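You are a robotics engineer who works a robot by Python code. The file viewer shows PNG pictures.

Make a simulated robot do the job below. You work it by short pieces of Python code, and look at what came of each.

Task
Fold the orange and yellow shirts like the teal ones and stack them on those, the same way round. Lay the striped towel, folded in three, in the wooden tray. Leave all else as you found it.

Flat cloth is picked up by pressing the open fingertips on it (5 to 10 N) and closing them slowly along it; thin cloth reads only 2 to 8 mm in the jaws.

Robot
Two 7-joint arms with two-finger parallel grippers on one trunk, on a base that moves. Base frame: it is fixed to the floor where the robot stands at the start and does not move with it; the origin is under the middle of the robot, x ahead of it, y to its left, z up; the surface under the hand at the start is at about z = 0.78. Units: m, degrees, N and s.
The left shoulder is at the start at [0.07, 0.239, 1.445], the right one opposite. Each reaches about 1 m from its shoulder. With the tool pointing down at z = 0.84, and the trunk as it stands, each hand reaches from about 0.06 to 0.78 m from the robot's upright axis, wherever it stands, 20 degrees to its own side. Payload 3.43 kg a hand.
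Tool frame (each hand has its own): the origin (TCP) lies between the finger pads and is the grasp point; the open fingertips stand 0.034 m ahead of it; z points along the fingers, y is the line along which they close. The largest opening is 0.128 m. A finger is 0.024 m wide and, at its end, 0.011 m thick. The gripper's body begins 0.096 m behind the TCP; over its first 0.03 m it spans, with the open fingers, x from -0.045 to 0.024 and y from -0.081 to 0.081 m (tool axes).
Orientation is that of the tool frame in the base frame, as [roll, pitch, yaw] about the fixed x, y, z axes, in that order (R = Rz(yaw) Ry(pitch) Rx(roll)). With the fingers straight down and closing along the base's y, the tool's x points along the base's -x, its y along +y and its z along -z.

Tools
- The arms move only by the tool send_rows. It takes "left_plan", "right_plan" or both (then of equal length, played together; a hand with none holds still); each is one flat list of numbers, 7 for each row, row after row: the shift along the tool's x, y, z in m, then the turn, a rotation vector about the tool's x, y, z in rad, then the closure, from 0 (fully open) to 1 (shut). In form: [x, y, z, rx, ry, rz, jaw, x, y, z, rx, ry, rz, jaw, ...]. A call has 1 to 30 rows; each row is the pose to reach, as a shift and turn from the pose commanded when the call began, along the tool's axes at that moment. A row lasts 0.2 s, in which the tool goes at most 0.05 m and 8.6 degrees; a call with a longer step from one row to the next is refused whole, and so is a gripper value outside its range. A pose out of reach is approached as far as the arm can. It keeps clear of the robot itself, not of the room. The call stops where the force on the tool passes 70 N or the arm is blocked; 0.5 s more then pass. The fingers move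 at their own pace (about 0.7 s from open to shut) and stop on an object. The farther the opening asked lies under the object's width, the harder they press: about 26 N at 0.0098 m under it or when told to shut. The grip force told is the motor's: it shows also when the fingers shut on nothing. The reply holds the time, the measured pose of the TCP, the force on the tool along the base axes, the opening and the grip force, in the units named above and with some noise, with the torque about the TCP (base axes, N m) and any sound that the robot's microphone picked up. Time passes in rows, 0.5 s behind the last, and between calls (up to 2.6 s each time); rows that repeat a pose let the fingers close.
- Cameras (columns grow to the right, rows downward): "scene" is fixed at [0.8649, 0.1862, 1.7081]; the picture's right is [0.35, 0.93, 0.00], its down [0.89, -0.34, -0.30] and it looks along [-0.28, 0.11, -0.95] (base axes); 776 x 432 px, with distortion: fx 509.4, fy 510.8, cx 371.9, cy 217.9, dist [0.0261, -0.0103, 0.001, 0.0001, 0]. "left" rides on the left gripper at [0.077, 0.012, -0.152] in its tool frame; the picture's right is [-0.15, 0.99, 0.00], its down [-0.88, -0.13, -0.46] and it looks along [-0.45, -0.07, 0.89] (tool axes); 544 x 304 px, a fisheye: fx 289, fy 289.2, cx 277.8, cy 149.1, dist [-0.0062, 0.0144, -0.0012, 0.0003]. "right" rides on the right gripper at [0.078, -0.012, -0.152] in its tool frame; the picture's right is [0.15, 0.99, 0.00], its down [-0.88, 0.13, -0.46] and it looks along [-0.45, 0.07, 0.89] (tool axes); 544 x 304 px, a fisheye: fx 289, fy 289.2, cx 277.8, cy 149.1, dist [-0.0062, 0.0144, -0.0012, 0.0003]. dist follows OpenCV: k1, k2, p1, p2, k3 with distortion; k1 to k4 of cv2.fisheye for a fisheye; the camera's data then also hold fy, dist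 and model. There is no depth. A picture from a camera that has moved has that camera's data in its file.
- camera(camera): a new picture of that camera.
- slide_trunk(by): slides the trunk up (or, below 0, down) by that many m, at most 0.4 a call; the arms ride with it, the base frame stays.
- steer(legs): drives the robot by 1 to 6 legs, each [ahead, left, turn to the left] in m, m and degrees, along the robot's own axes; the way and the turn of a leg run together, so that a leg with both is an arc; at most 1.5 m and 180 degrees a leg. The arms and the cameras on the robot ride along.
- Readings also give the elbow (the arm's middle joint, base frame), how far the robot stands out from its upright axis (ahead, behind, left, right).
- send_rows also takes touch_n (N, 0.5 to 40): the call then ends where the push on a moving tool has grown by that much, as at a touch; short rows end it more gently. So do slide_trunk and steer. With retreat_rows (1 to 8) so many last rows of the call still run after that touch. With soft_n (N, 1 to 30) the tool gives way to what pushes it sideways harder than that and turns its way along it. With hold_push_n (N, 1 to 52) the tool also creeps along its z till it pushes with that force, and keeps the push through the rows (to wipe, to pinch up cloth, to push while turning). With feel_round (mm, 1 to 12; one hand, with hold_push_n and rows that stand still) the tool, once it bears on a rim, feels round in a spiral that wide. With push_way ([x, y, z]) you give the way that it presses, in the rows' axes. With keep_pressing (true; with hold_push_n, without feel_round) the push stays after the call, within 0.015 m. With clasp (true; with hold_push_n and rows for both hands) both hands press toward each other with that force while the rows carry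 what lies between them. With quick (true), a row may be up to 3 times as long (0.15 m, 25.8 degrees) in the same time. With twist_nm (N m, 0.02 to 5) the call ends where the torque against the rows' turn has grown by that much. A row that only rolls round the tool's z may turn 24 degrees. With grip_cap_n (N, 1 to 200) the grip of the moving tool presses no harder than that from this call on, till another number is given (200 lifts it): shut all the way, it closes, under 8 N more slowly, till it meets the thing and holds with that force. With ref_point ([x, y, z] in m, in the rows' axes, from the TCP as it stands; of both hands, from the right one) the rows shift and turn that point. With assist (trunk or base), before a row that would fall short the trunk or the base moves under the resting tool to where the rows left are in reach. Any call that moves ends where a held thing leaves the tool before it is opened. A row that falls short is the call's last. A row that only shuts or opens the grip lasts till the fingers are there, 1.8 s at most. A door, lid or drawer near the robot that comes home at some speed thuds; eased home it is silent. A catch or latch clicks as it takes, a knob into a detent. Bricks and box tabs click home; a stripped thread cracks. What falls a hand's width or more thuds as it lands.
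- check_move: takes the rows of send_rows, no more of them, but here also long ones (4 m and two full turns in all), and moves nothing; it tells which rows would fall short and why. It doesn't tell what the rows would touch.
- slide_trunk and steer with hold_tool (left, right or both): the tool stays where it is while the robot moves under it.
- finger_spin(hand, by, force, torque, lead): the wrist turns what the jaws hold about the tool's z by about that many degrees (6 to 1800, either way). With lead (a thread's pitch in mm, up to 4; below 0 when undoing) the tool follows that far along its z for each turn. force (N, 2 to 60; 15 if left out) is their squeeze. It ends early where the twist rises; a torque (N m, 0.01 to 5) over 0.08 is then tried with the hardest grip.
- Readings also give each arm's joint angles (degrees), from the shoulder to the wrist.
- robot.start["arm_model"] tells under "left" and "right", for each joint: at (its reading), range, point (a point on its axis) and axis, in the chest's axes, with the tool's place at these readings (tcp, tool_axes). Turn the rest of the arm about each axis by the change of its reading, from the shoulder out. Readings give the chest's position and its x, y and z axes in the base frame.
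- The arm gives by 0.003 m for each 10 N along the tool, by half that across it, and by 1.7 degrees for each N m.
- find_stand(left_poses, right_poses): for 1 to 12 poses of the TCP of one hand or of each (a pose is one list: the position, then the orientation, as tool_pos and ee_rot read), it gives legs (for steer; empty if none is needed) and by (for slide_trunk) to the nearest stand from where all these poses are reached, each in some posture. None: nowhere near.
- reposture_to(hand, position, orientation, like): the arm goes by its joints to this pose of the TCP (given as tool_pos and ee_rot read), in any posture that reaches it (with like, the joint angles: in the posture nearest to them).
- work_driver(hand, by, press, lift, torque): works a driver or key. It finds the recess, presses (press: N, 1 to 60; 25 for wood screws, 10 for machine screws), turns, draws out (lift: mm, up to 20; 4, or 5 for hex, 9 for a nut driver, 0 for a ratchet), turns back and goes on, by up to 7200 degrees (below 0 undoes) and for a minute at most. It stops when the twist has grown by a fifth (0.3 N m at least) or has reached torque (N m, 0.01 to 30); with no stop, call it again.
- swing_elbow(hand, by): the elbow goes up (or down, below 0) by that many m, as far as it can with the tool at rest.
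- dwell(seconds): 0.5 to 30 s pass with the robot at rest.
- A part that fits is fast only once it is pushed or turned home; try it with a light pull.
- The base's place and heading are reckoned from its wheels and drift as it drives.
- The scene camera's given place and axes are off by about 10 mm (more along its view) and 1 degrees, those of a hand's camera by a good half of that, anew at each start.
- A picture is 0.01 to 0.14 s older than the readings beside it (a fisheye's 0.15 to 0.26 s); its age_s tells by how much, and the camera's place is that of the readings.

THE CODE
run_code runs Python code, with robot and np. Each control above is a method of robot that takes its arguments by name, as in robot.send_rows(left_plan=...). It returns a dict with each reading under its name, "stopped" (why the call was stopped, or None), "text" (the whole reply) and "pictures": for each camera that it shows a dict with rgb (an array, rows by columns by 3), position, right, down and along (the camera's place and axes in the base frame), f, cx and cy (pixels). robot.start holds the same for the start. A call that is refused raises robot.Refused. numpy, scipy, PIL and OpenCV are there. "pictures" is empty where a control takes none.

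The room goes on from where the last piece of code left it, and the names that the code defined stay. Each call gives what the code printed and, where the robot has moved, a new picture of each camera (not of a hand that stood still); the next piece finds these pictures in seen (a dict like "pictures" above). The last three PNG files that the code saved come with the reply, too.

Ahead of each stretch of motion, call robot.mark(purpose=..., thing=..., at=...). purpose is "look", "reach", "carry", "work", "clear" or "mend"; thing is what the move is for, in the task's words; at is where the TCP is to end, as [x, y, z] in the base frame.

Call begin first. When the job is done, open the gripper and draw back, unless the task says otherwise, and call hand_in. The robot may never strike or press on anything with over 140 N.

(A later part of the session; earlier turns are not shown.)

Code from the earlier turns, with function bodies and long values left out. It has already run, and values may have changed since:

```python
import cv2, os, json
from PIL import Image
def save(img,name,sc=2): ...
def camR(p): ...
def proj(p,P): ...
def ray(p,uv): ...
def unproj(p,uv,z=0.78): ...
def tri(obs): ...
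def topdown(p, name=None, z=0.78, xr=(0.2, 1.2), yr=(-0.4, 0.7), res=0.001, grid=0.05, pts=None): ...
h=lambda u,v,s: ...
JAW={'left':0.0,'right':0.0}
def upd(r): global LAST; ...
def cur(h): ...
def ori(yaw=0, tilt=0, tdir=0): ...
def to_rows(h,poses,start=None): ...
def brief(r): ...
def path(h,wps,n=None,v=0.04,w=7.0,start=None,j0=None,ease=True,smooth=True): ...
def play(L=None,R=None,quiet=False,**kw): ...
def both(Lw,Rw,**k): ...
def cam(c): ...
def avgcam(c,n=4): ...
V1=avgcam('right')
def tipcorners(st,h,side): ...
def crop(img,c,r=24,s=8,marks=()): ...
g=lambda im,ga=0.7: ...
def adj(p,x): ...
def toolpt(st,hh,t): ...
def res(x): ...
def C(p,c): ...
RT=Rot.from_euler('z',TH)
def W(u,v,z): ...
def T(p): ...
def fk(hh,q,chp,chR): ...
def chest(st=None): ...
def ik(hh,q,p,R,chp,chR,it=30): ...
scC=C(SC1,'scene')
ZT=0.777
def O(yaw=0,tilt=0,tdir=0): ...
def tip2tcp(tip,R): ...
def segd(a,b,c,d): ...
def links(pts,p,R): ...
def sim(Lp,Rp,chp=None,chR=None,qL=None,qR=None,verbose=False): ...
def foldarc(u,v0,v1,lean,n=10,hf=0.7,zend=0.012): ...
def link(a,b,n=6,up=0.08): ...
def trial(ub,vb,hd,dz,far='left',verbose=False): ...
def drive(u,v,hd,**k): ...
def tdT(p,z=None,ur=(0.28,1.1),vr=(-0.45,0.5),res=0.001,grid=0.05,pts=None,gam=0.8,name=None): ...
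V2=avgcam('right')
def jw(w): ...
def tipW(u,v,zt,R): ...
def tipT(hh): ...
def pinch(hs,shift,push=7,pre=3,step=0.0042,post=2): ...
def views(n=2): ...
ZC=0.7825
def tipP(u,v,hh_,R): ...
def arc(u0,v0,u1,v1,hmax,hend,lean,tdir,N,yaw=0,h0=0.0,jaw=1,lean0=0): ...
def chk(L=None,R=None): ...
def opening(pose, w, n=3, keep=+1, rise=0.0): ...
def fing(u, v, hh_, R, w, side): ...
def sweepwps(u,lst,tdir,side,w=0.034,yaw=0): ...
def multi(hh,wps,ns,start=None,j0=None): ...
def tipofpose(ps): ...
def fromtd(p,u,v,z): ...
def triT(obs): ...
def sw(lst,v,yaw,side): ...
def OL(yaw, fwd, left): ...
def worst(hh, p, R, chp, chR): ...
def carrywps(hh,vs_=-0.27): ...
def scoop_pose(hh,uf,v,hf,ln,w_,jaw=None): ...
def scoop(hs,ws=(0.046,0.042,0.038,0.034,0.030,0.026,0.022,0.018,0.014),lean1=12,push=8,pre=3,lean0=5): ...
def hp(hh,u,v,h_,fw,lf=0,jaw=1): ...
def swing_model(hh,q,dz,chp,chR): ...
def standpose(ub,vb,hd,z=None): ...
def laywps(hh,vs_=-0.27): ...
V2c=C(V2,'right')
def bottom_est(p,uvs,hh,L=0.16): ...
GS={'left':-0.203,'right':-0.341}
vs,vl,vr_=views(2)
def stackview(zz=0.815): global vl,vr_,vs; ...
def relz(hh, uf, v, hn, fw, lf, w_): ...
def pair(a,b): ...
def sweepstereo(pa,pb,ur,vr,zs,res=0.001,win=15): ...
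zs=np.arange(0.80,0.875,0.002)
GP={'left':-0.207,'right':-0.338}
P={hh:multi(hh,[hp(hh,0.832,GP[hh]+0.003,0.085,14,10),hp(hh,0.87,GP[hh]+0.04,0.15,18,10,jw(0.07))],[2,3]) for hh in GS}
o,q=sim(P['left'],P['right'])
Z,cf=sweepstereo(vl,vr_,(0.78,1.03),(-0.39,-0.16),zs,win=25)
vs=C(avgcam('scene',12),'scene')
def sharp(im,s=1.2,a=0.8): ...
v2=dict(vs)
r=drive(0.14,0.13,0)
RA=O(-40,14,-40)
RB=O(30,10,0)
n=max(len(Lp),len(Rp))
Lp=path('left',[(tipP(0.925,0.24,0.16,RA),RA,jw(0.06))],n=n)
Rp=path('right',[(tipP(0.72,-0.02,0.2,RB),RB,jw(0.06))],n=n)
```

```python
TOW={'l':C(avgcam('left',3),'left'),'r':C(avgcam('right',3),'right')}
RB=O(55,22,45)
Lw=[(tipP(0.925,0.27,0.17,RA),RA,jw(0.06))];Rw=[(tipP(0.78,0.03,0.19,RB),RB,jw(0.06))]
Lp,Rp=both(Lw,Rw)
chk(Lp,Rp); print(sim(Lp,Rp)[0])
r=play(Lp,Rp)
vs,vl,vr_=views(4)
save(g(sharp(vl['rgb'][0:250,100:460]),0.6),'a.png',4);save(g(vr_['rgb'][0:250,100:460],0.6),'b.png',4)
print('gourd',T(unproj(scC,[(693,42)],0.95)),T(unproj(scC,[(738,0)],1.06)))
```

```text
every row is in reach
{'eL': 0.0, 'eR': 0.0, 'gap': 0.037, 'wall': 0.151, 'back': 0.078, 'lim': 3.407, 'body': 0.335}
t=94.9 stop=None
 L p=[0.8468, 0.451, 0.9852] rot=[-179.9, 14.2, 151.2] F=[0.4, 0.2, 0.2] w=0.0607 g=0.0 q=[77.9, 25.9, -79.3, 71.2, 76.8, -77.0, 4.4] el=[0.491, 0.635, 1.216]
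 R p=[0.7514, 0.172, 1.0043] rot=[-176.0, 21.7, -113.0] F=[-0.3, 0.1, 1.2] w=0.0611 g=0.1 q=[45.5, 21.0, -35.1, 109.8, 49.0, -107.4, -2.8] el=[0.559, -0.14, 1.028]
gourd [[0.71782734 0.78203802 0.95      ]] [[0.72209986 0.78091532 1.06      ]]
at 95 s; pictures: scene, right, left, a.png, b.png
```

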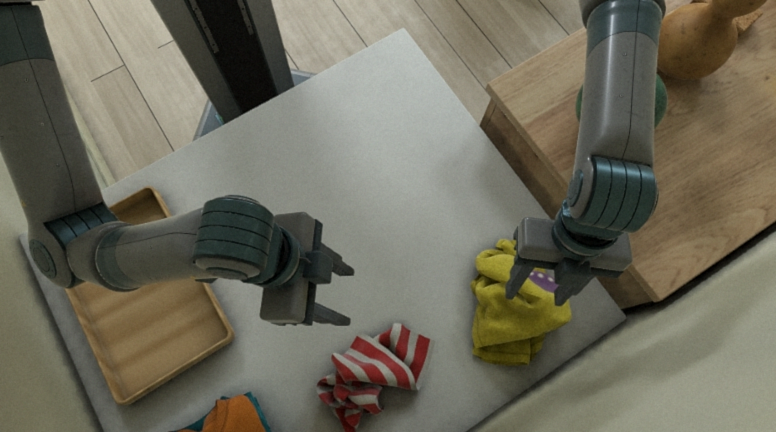

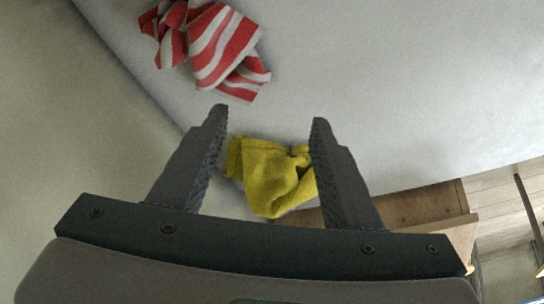

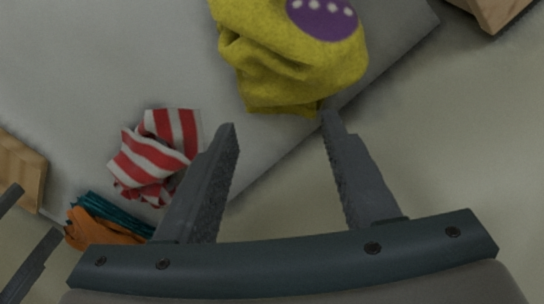

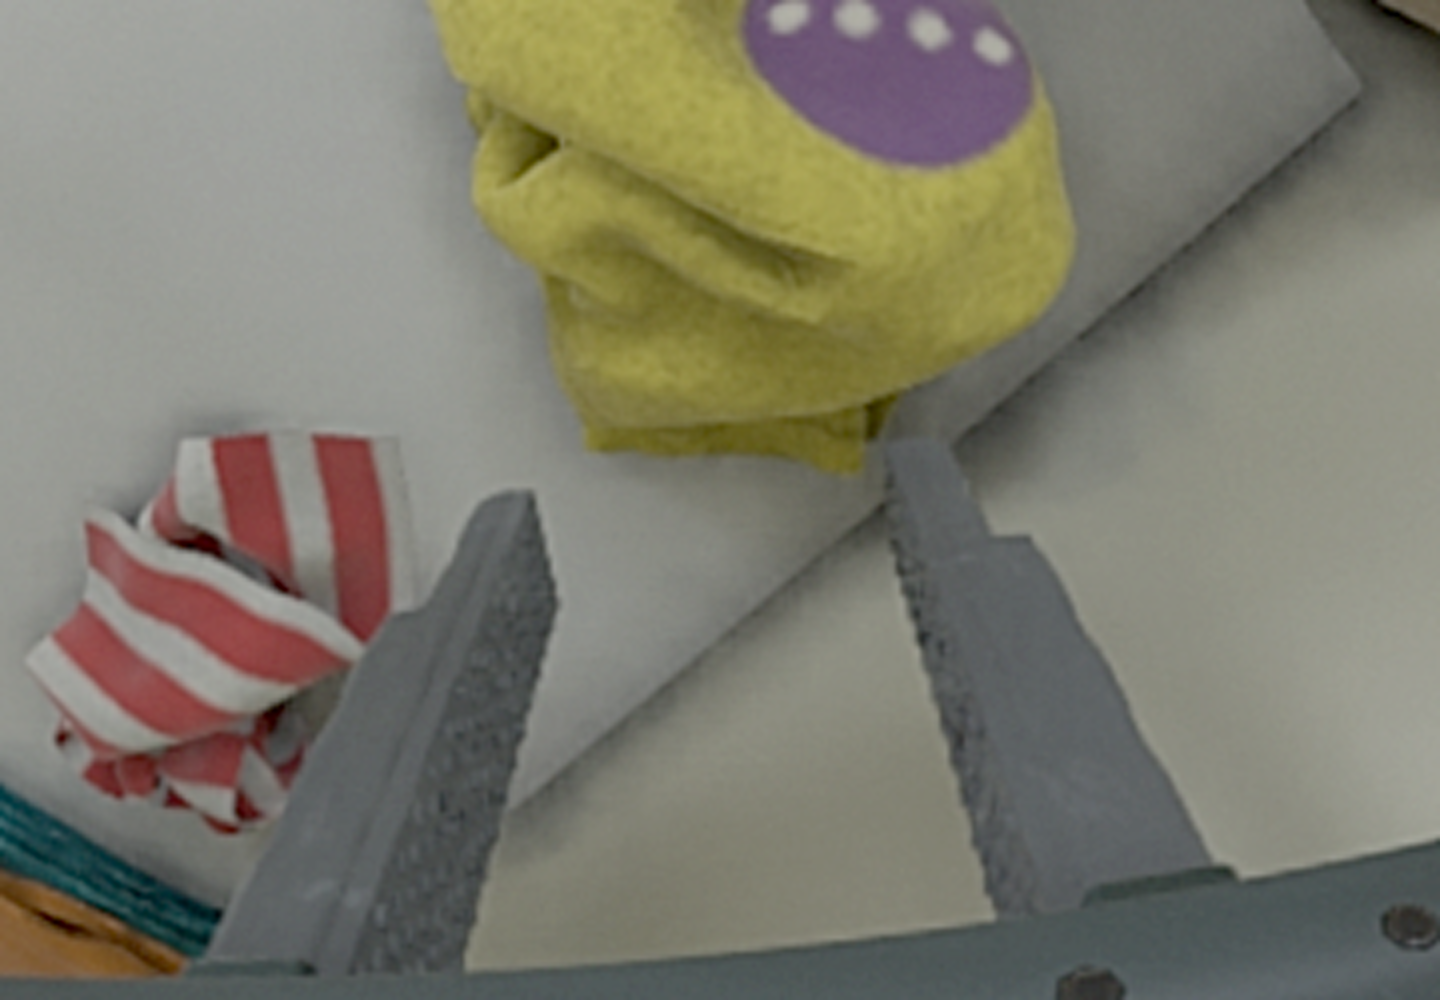

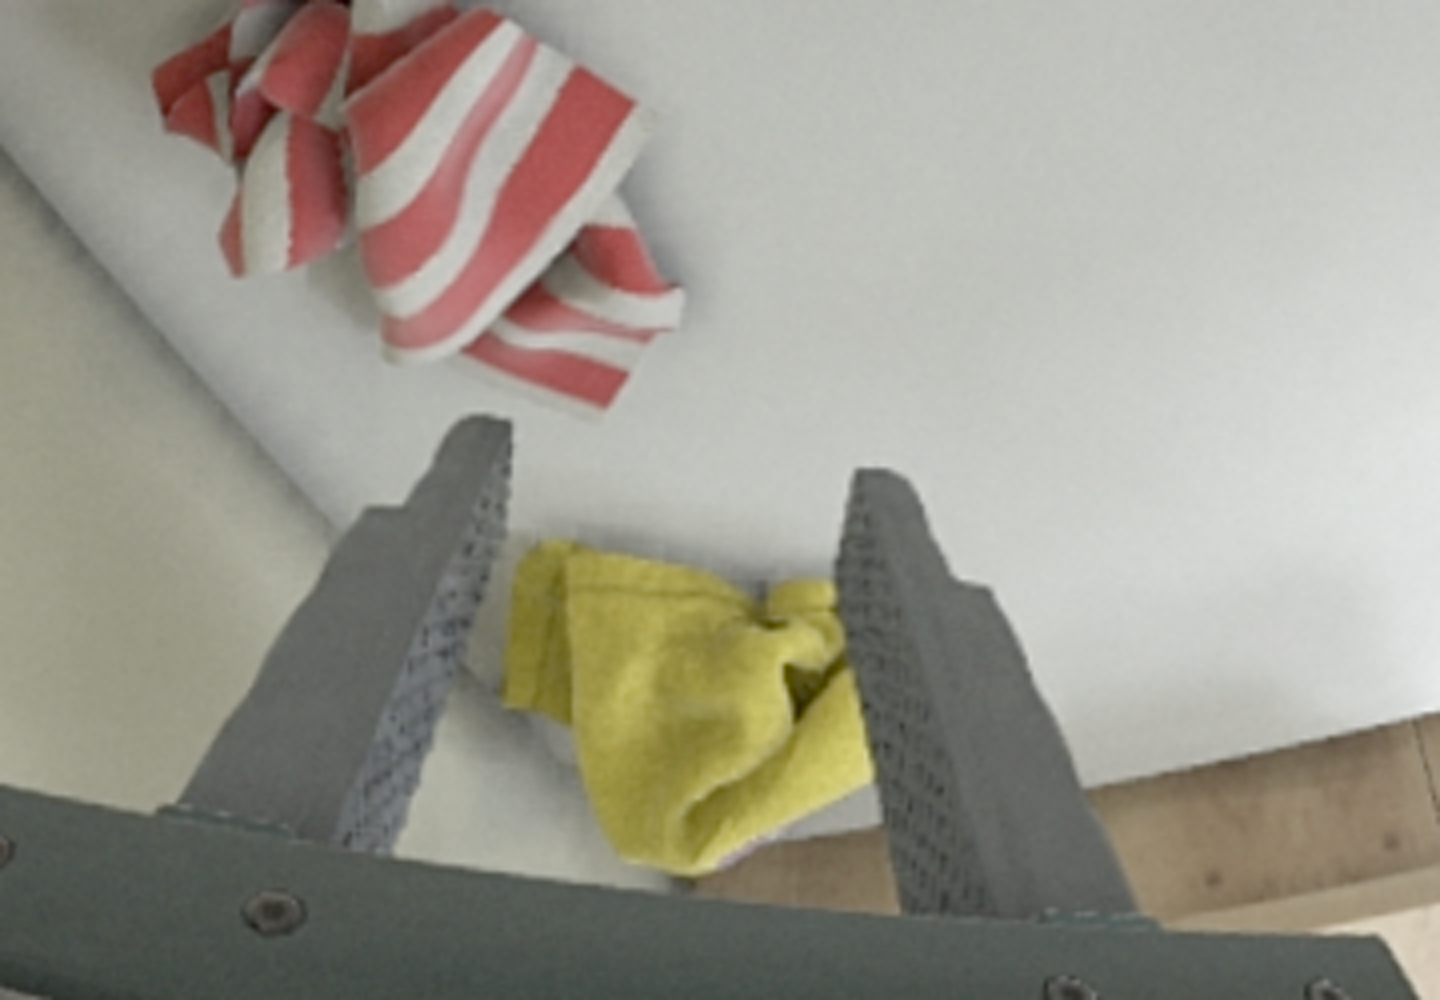

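```python
print('A',triT([(vs,fromtd(vs,0.952,0.188,0.80)),(vr_,(242.1,138.8)),(V2c,(450+(875-752)/8-.5,70+527/8-.5))]))
print('A seam',triT([(vs,fromtd(vs,0.9565,0.201,0.80)),(vr_,(242.1,145.8)),(V2c,(450+(917-752)/8-.5,70+560/8-.5))]))
print('cuff far',triT([(vs,fromtd(vs,1.021,0.249,0.80)),(vr_,(225.6,176.5)),(vl,(315.5,117.5))]))
print('cuff near',triT([(vs,fromtd(vs,0.955,0.178,0.80)),(vl,(246.3,112.2))]))
print('dot',triT([(vs,fromtd(vs,0.909,0.362,0.80)),(vl,(313.8,4))]))
print('pocket',triT([(vs,fromtd(vs,0.879,0.291,0.80)),(vl,(239.5,35.5)),(vr_,(296,165.5))]))
zs2=np.arange(0.778,0.92,0.003)
Z,cf=sweepstereo(vs,vr_,(0.86,1.02),(0.16,0.36),zs2,win=25)
print(((Z[::10,::10]-ZC)*1000*(cf[::10,::10]>0.4)).round().astype(int))
Image.fromarray(np.hstack([tdT(p_,ur=(0.84,1.04),vr=(0.14,0.32),res=0.00035,z=0.79,gam=0.6,grid=0.02) for p_ in(vs,vl,vr_)])).save('a.png')
```

```text
A (array([ 9.538e-01,  1.907e-01, -2.000e-04]), [array([-0.2,  0.5]), array([-0.1,  1.3]), array([-0.4, -1. ])])
A seam (array([0.9584, 0.2019, 0.0062]), [array([-0.3,  1. ]), array([0.4, 1.6]), array([-0.5, -1. ])])
cuff far (array([1.02  , 0.2431, 0.0296]), [array([-1. ,  1.2]), array([0.1, 1.1]), array([ 0.1, -1.6])])
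cuff near (array([0.9559, 0.1794, 0.0107]), [array([0.2, 0.2]), array([-0.3, -0.1])])
dot (array([0.9078, 0.3445, 0.0631]), [array([-0.1, -0. ]), array([0.2, 0.1])])
pocket (array([0.8805, 0.2719, 0.0276]), [array([-6.8,  5.4]), array([ 4.4, -6. ]), array([1.9, 5.3])])
[[113  68   0   0  62  62  74  74  68  68   0   0   0   0   0   0   0   0
    0   0]
 [ 65   0   0   0   0   0   0   0   0   0   0   0 128   0   0   0   0   0
    0   0]
 [  0   0   0   0   0   0   0   0   0   0   0 128 128 128  38   0   0   0
    0   0]
 [  0   0   0   0   0   0   0   0  62  62  62   0   0  38  38  35   0   0
    0   0]
 [ 14  14  14   0   0   0   0   0  62  59  62   0   0  41  38  35  29   0
    0   0]
 [ 14  14  14   0   0   0   0   0   0  59  62   0  47  41  38  32  29  29
    0   0]
 [ 14  14  14   0   0   0   0  32   0   0   0  47  44  38  35  29  29  29
   32  -4]
 [  0   0   0   0   0   0  56  56  56  50  50  50  41  38  32  29  29  29
    0  -4]
 [ 92   0   0  71   0  56  56  59  59  62  50  41  41  38  29  29  26  26
    0   0]
 [ 92  92   0  71  71  56  59  59  59  59  41  41  41  41  38   0   0   0
    0   0]
 [ 92  92  92  71  71  59  59  59  59   0  44  44  44  29   0   0  -4  -4
    0   0]
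 [ 92  92   0   0   0   0   0   0   0   0  44  44   0   0   0   0  -4  -4
    0   0]
 [122 122   0   0   0   0   0   0   0  50  50  47   0   0   0   0  -4  -4
   -4   0]
 [  0   0   0   0   0   0   0   0  50  50  50  50   0   0  86  86   0  -4
   -4  14]
 [  0   0   0   0   0   0   0   0   0  50  50  50  20   0  -4   0   0  -4
   14  14]
 [  8   0   0   0   0   0  20  20   0   0   0 128 128   0  -4  -4  -4  14
   17  17]]
at 95 s; pictures: a.png
```

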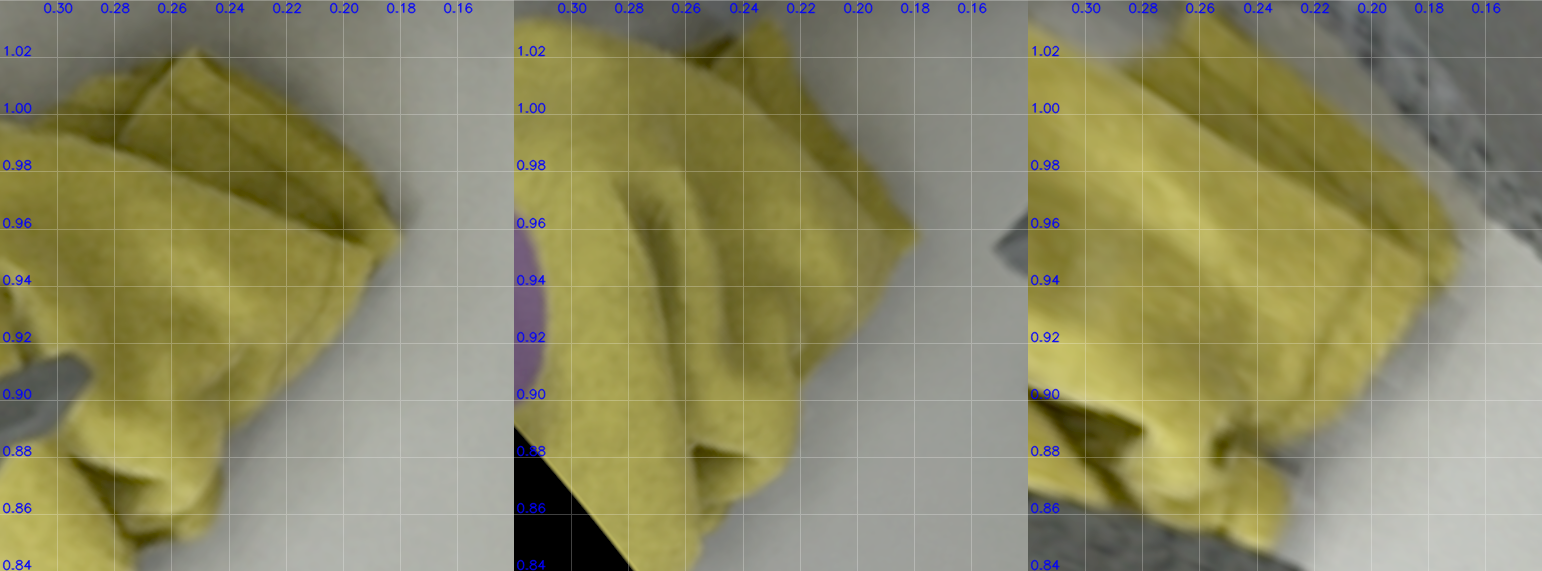

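```python
for ln in(8,12,15):
    RA2=O(-118,ln,62)
    Lp=path('left',[(tipP(0.935,0.22,0.07,RA2),RA2,jw(0.029)),(tipP(0.939,0.2145,0.004,RA2),RA2,None)],w=8)
    print(ln,len(Lp)); chk(Lp); print(sim(Lp,None)[0])
```

```text
8 13
every row is in reach
{'eL': 0.001, 'eR': 0.0, 'gap': 0.12, 'wall': 0.122, 'back': 0.054, 'lim': 7.6, 'body': 0.31}
12 13
every row is in reach
{'eL': 0.0, 'eR': 0.0, 'gap': 0.117, 'wall': 0.122, 'back': 0.057, 'lim': 7.6, 'body': 0.315}
15 13
every row is in reach
{'eL': 0.0, 'eR': 0.0, 'gap': 0.112, 'wall': 0.122, 'back': 0.058, 'lim': 7.6, 'body': 0.316}
at 95 s; pictures: scene
```

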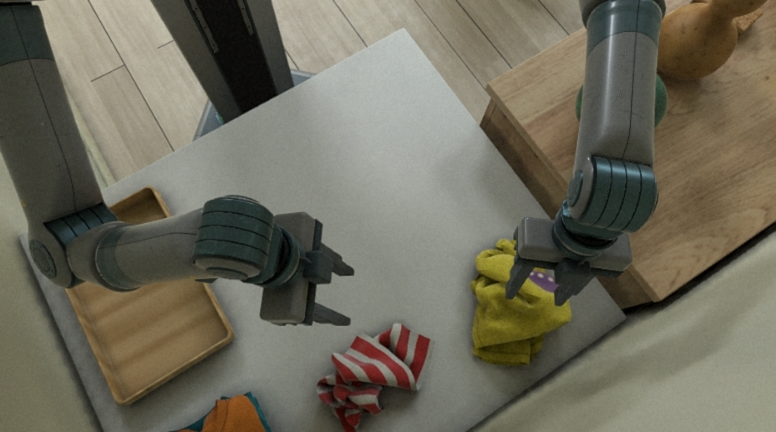

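```python
RA2=O(-118,11,62)
Lp=path('left',[(tipP(0.935,0.212,0.05,RA2),RA2,jw(0.029))],w=8)
robot.mark(purpose='reach',thing='yellow shirt',at=list(tipP(0.939,0.2145,0.004,RA2)))
r=play(Lp)
vs,vl,vr_=views(3)
save(g(sharp(vl['rgb'][0:230,130:430]),0.6),'b.png',4)
fp=[T(np.array(r['left_tool_pos']))]
Image.fromarray(np.hstack([tdT(p_,ur=(0.86,1.02),vr=(0.14,0.3),res=0.0003,z=0.80,gam=0.6,grid=0.02,pts=[(0.939,0.2145)]) for p_ in(vs,vl,vr_)])).save('a.png')
```

```text
t=98.0 stop=None
 L p=[0.8741, 0.385, 0.8656] rot=[-179.9, -11.0, 73.3] F=[0.5, 0.5, 0.7] w=0.0307 g=0.1 q=[75.2, 0.5, -92.5, 36.6, 72.0, -78.5, -78.1] el=[0.549, 0.456, 1.183]
 R p=[0.7515, 0.1715, 1.0043] rot=[-176.0, 21.6, -112.9] F=[0.4, -0.2, 0.8] w=0.0611 g=0.0 q=[45.5, 20.9, -35.1, 109.7, 49.0, -107.5, -2.9] el=[0.559, -0.139, 1.028]
at 98 s; pictures: scene, left, b.png, a.png
```

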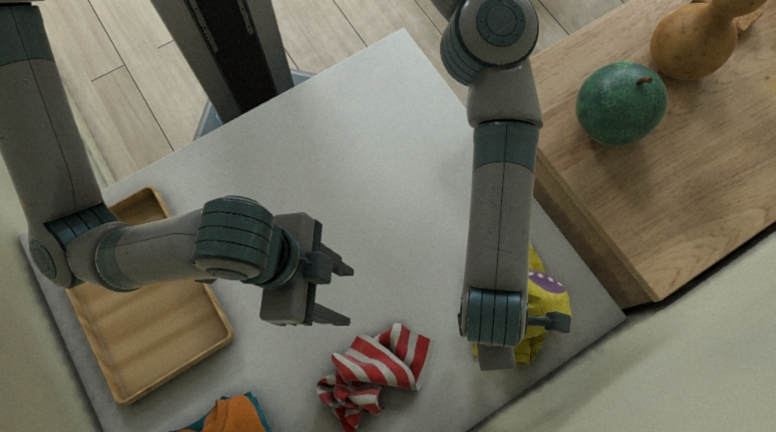

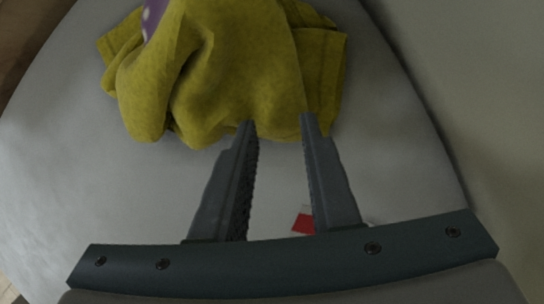

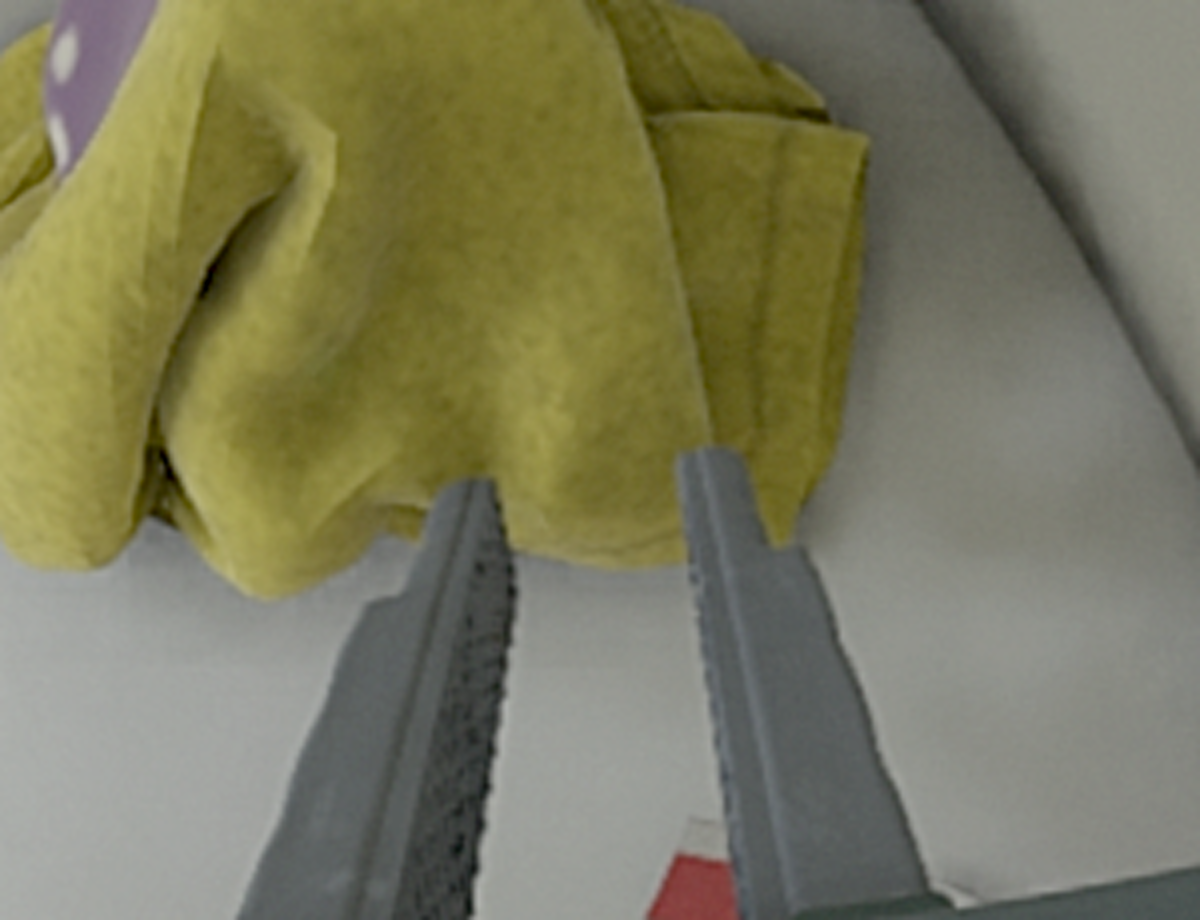

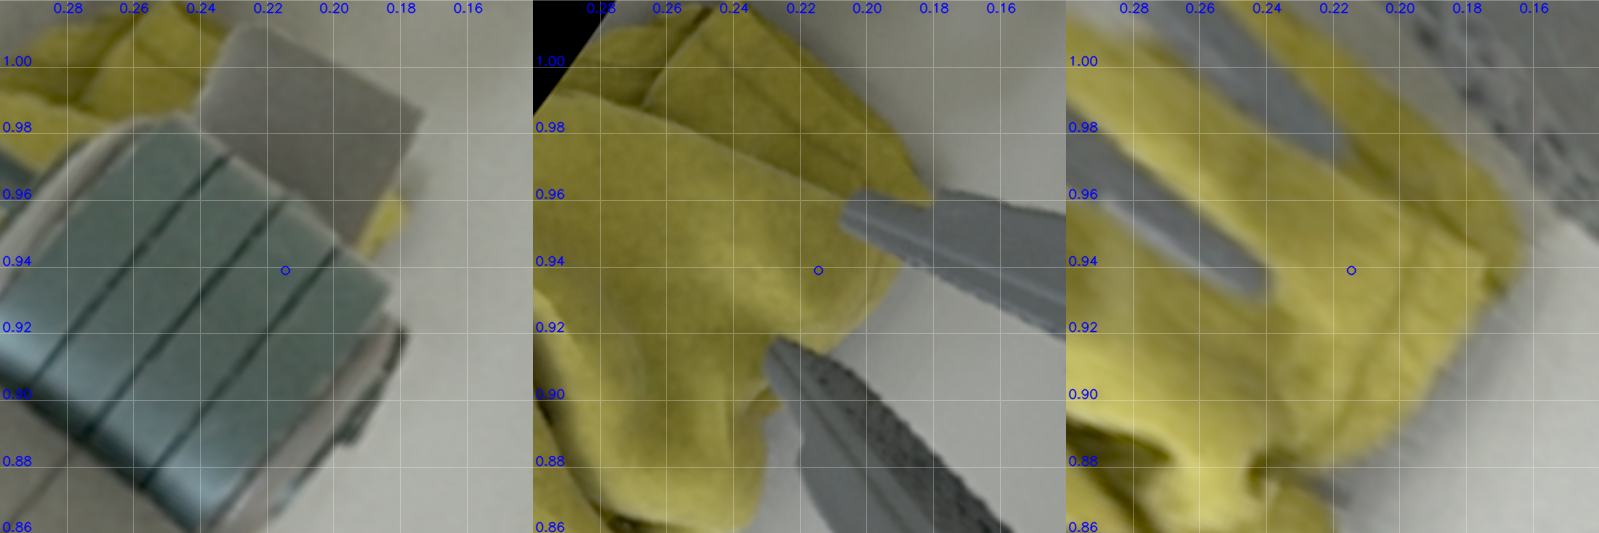

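```python
def pinch(hs,shift,push=7,pre=2,step=0.0042,post=1,wlast=0.010):
    pl={}
    w0={hh:(1-JAW[hh])*0.128 for hh in hs}
    n=int(np.ceil((max(w0.values())-wlast)/step))
    for hh in hs:
        p,R=cur(hh); d=RT.apply(shift.get(hh,[0,0,0]))
        ws=np.linspace(w0[hh],wlast,n+1)[1:]
        pl[hh]=[(p,R,JAW[hh])]*pre+[(p+d*(w0[hh]-w_)/(w0[hh]-0.004),R,jw(w_)) for w_ in ws]+[(p+d,R,1)]*(1+post)
    r=play(pl.get('left'),pl.get('right'),hold_push_n=push)
    for hh in hs: print(hh,'tip',(tipT(hh)-[0,0,ZC-ZT]).round(4))
    return r
Lp=multi('left',[(tipP(0.935,0.208,0.028,RA2),RA2,None),(tipP(0.940,0.2165,0.006,RA2),RA2,None)],[1,3])
r=play(Lp)
v0=C(cam('left'),'left'); v1=C(cam('right'),'right')
robot.mark(purpose='work',thing='yellow shirt',at=list(tipP(0.940,0.2165,0.004,RA2)))
r=pinch(['left'],{},push=5)
vs,vl,vr_=views(2)
save(g(np.hstack([v0['rgb'][50:200,190:370],vl['rgb'][50:200,190:370]]),0.6),'a.png',4)
save(g(np.hstack([v1['rgb'][100:200,200:330],vr_['rgb'][100:200,200:330]]),0.7),'b.png',6)
```

```text
t=99.4 stop=None
 L p=[0.8792, 0.389, 0.8216] rot=[-179.9, -11.1, 73.4] F=[-0.6, -0.5, 2.0] w=0.0277 g=0.1 q=[71.5, -6.0, -91.5, 20.2, 71.3, -73.1, -86.7] el=[0.545, 0.405, 1.159]
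 R p=[0.7515, 0.171, 1.0043] rot=[-176.0, 21.7, -112.9] F=[-0.7, -0.3, 1.1] w=0.0611 g=0.1 q=[45.5, 20.9, -35.1, 109.7, 49.0, -107.4, -2.9] el=[0.559, -0.139, 1.028]
t=106.6 stop=None
 L p=[0.8807, 0.3897, 0.8204] rot=[-179.8, -11.3, 73.4] F=[0.0, 0.5, 5.3] w=0.0033 g=6.4 q=[71.3, -8.7, -90.9, 14.1, 71.5, -72.2, -90.1] el=[0.545, 0.385, 1.16]
 R p=[0.7513, 0.1709, 1.0044] rot=[-176.0, 21.7, -112.9] F=[0.3, 0.0, 1.0] w=0.0611 g=0.1 q=[45.5, 20.9, -35.1, 109.6, 49.0, -107.4, -3.0] el=[0.559, -0.139, 1.028]
left tip [0.943  0.2155 0.0046]
at 107 s; pictures: scene, left, a.png, b.png
```

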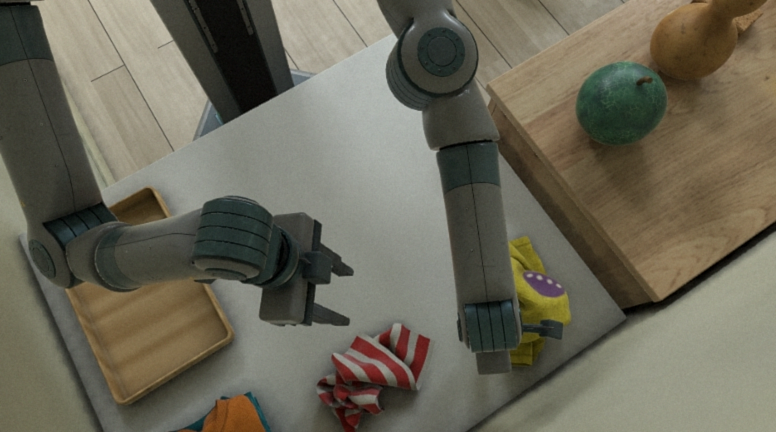

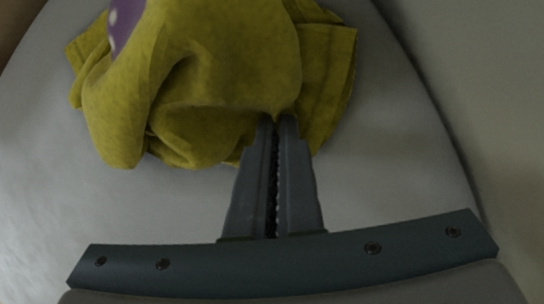

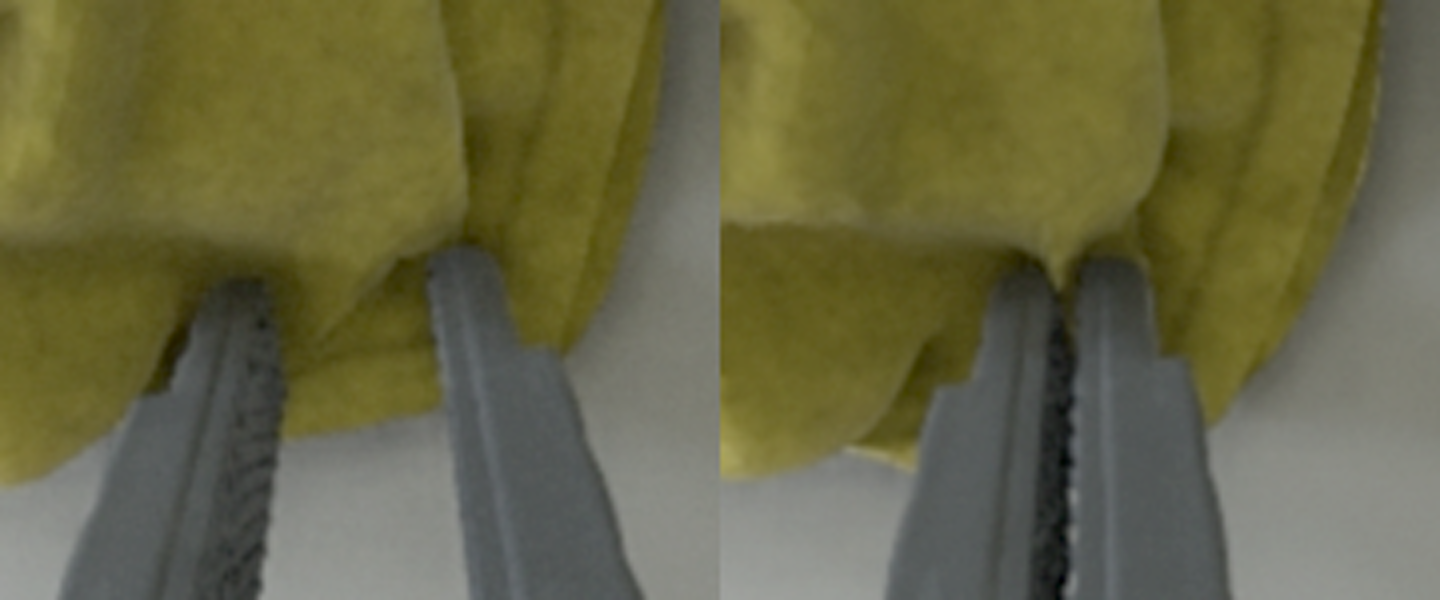

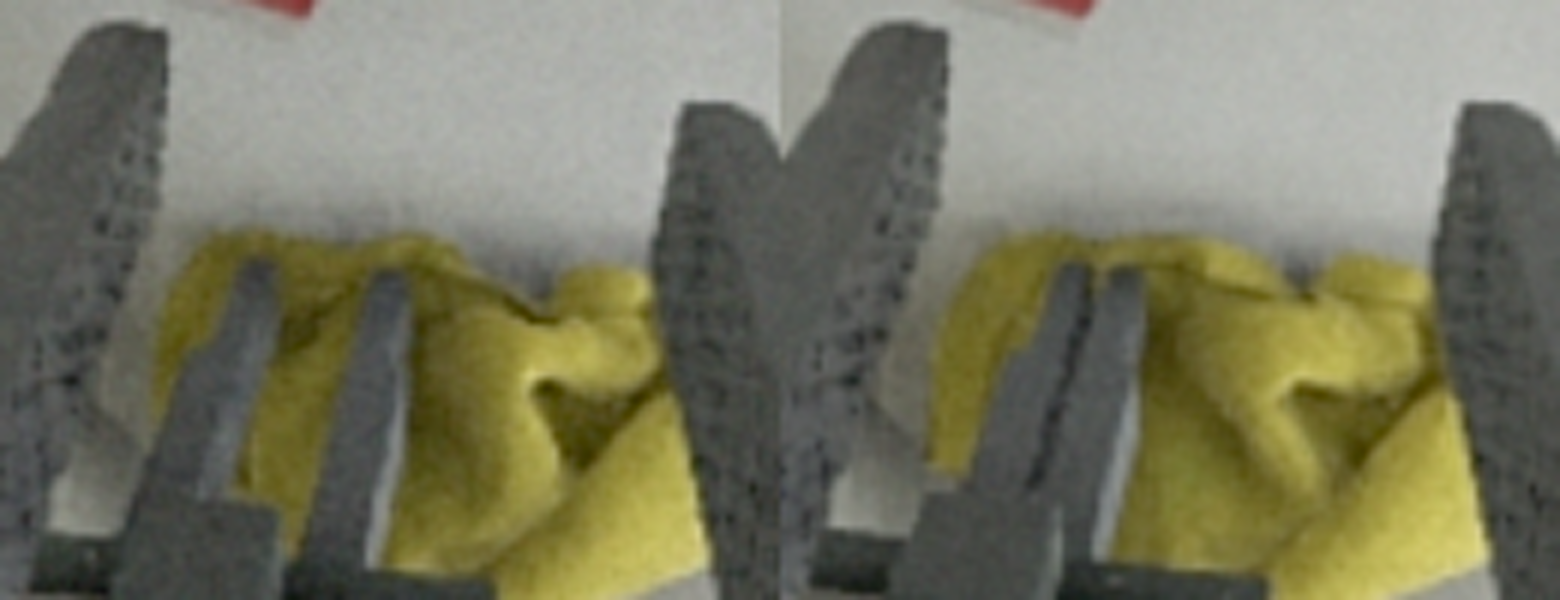

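```python
Lw=[(tipP(0.93,0.222,0.05,O(-112,12,50)),O(-112,12,50),1),(tipP(0.87,0.25,0.17,O(-85,12,20)),O(-85,12,20),1),(tipP(0.80,0.27,0.25,O(-55,12,0)),O(-55,12,0),1)]
Lp=path('left',Lw,v=0.035)
chk(Lp); print(len(Lp),sim(Lp,None)[0])
robot.mark(purpose='work',thing='yellow shirt',at=list(Lw[-1][0]))
r=play(Lp)
vs,vl,vr_=views(2)
save(g(vs['rgb'][150:400,380:640],0.7),'a.png',4)
save(g(np.vstack([vl['rgb'],vr_['rgb']]),0.65),'b.png',2)
```

```text
every row is in reach
11 {'eL': 0.0, 'eR': 0.0, 'gap': 0.138, 'wall': 0.121, 'back': 0.059, 'lim': 7.6, 'body': 0.338}
t=109.5 stop=None
 L p=[0.7198, 0.4228, 1.0654] rot=[170.3, 7.3, 135.6] F=[1.3, 0.7, -0.5] w=0.0030 g=6.2 q=[81.8, 33.1, -77.4, 103.9, 73.7, -94.6, 13.2] el=[0.463, 0.68, 1.247]
 R p=[0.7516, 0.1721, 1.0042] rot=[-176.0, 21.6, -112.9] F=[-0.5, -0.3, 1.4] w=0.0611 g=0.0 q=[45.5, 20.9, -35.1, 109.6, 49.0, -107.5, -3.0] el=[0.559, -0.139, 1.028]
at 110 s; pictures: scene, left, a.png, b.png
```

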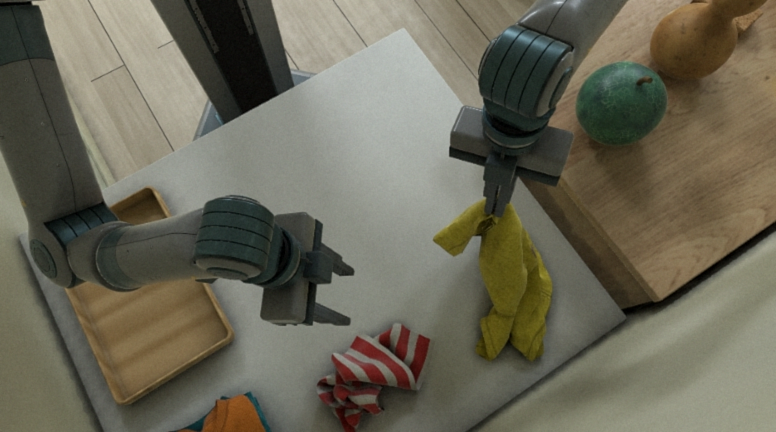

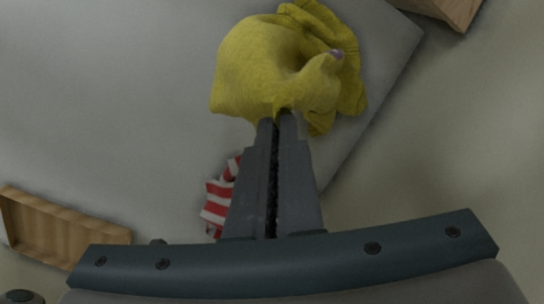

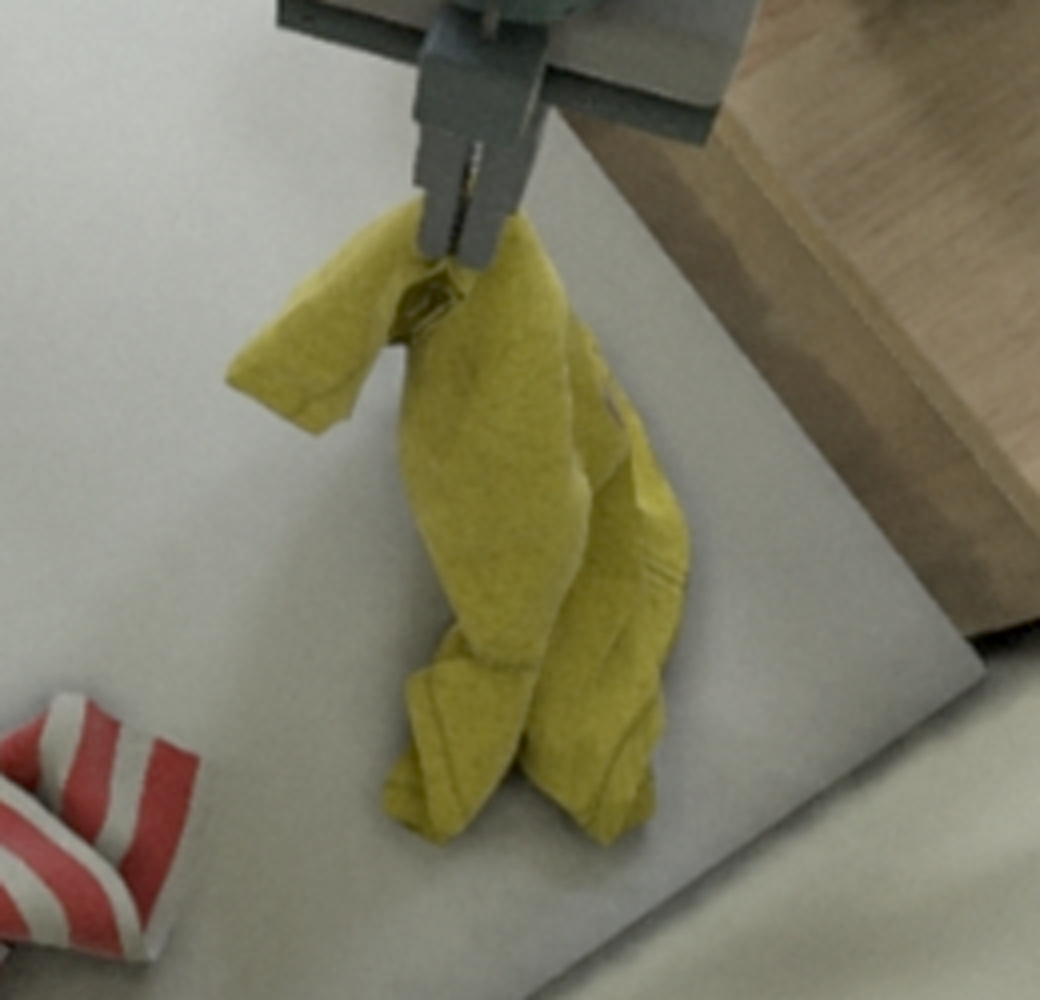

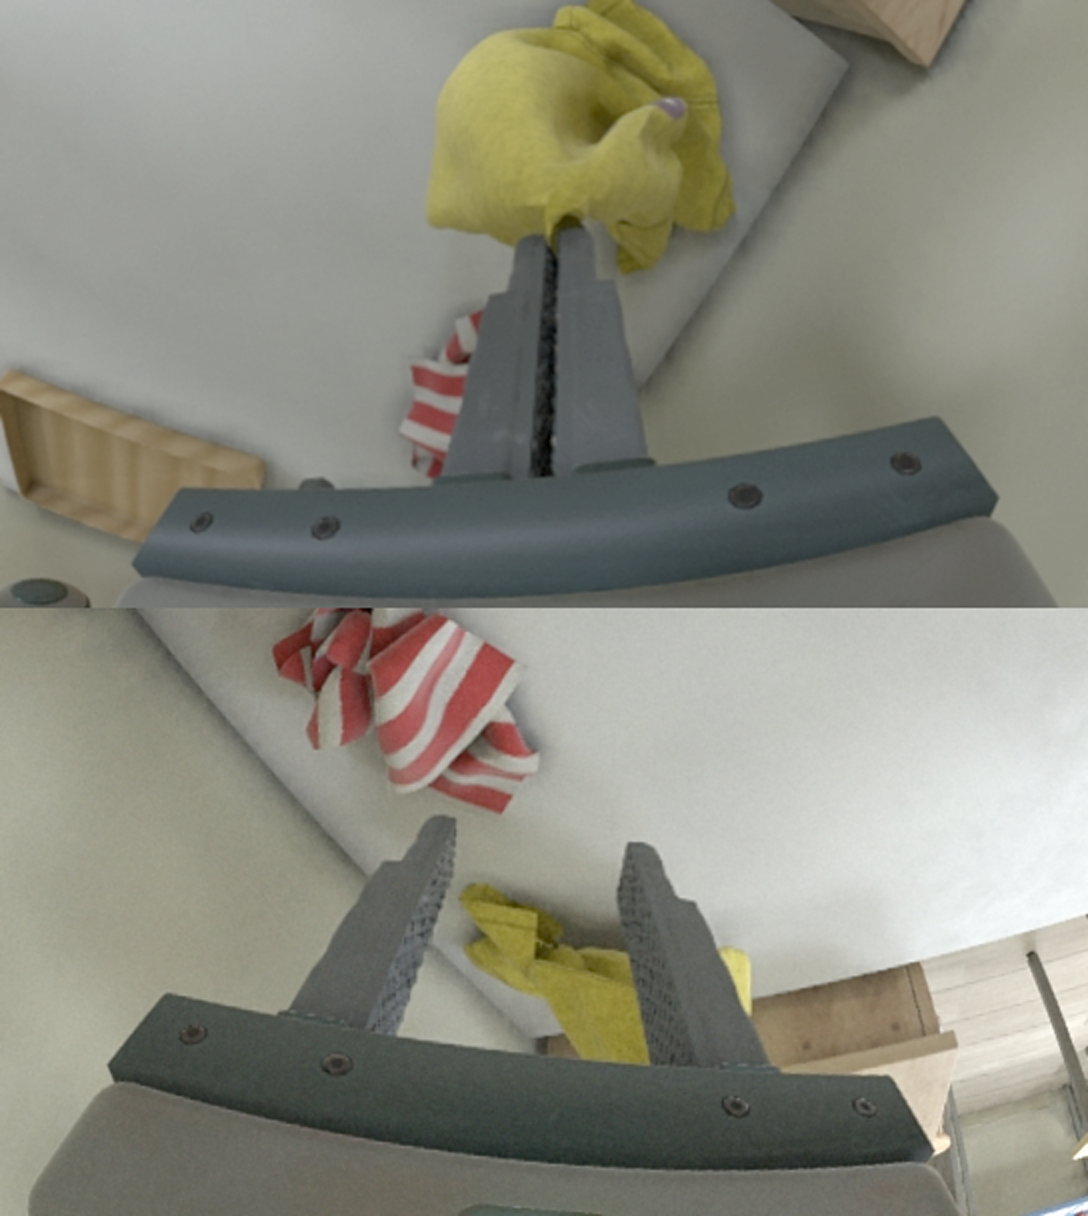

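```python
vs,vl,vr_=views(6)
def epi(pa,uv,pb,hs):
    return [proj(pb,unproj(pa,[uv],ZC+hh_)[0]) for hh_ in hs]
hs_=[0.05,0.1,0.15,0.2]
for uv in[(436.5,244.5),(459,257.5)]: print(uv,np.round(epi(vs,uv,vl,hs_)).tolist(),np.round(epi(vs,uv,vr_,hs_)).tolist())
save(g(sharp(vs['rgb'][185:285,420:540]),0.6),'a.png',9)
save(g(sharp(vl['rgb'][0:150,190:390]),0.6),'b.png',6)
```

```text
(436.5, 244.5) [[217.0, 83.0], [218.0, 107.0], [220.0, 137.0], [223.0, 175.0]] [[353.0, 148.0], [347.0, 171.0], [341.0, 199.0], [332.0, 232.0]]
(459, 257.5) [[250.0, 80.0], [253.0, 104.0], [257.0, 133.0], [261.0, 171.0]] [[332.0, 163.0], [326.0, 185.0], [318.0, 211.0], [309.0, 242.0]]
at 111 s; pictures: a.png, b.png
```

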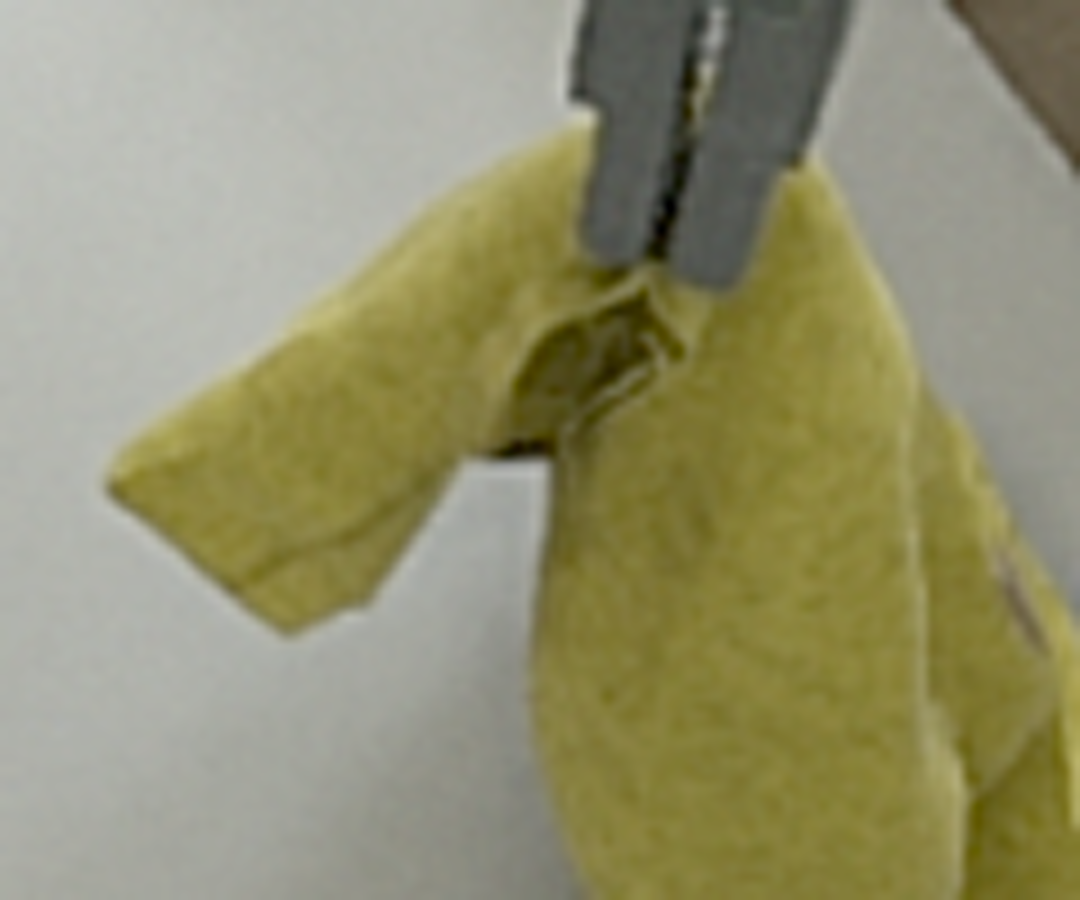

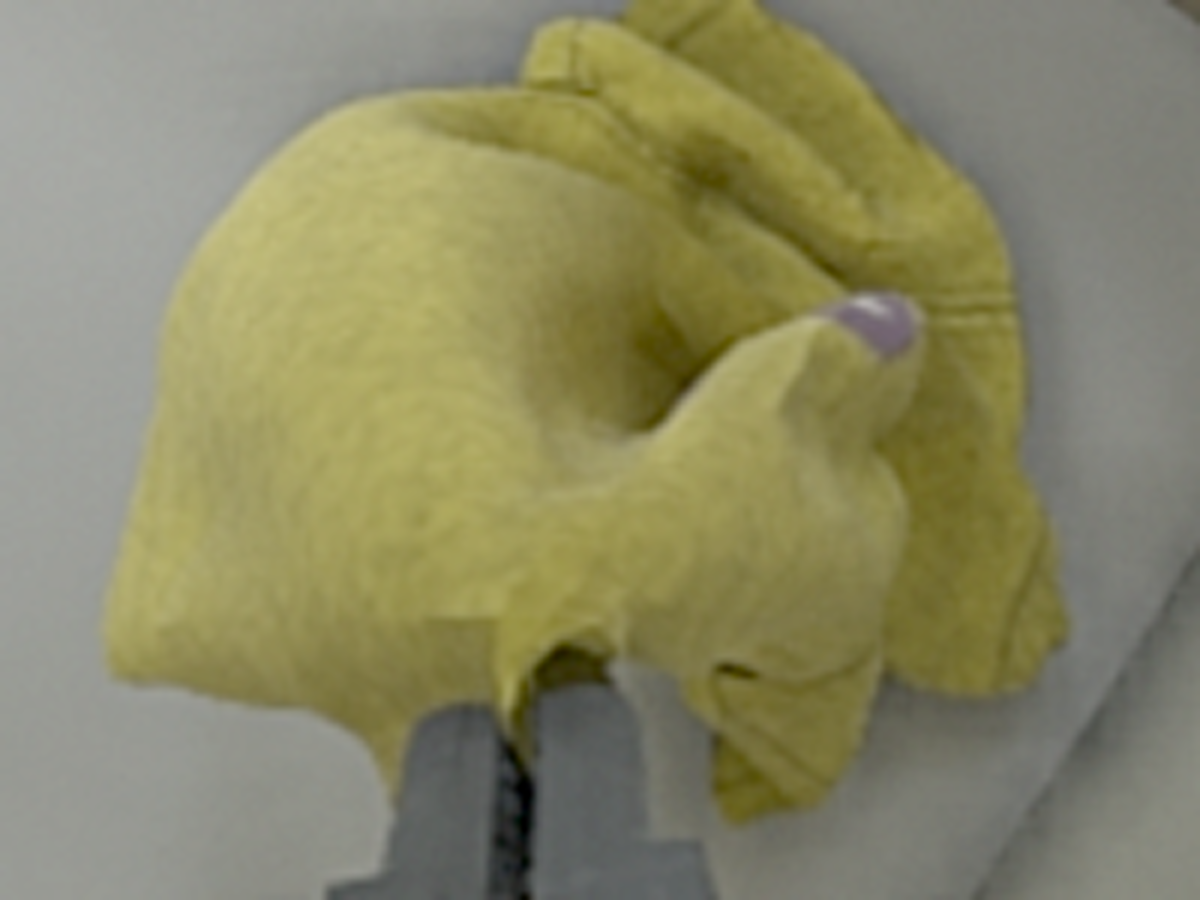

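```python
robot.mark(purpose='work',thing='yellow shirt',at=list(tipP(0.66,0.28,0.48,O(-20,20,0))))
r=upd(robot.slide_trunk(by=0.15))
r=drive(0.04,0.17,0)
RLh=O(-25,22,0)
Lw=[(tipP(0.68,0.27,0.49,RLh),RLh,1)]
RB=O(60,45,60)
Rw=[(tipP(0.60,0.0,0.30,RB),RB,jw(0.08))]
Lp,Rp=both(Lw,Rw,v=0.035)
chk(Lp,Rp); print(len(Lp),sim(Lp,Rp)[0])
vs,vl,vr_=views(2)
save(g(vs['rgb'][100:350,380:640],0.7),'a.png',4)
```

```text
t=115.8 stop=None
 L p=[0.6123, 0.4383, 1.2134] rot=[170.4, 7.1, 135.6] F=[0.4, 0.5, -0.8] w=0.0030 g=6.4 q=[81.7, 33.1, -77.5, 103.7, 73.7, -94.5, 13.1] el=[0.353, 0.695, 1.396]
 R p=[0.6437, 0.1877, 1.1533] rot=[-176.1, 21.6, -112.9] F=[-1.0, -1.1, 1.2] w=0.0611 g=0.2 q=[45.5, 20.9, -35.1, 109.7, 49.1, -107.5, -2.9] el=[0.45, -0.124, 1.178]
base [0.0385 0.1657 0.    ] -0.10000000000000142 [0.69, 0.3, 0.52, 0.46]
every row is in reach
6 {'eL': 0.0, 'eR': 0.0, 'gap': 0.157, 'wall': 0.097, 'back': 0.32, 'lim': 8.691, 'body': 0.313}
at 116 s; pictures: scene, right, left, a.png
```

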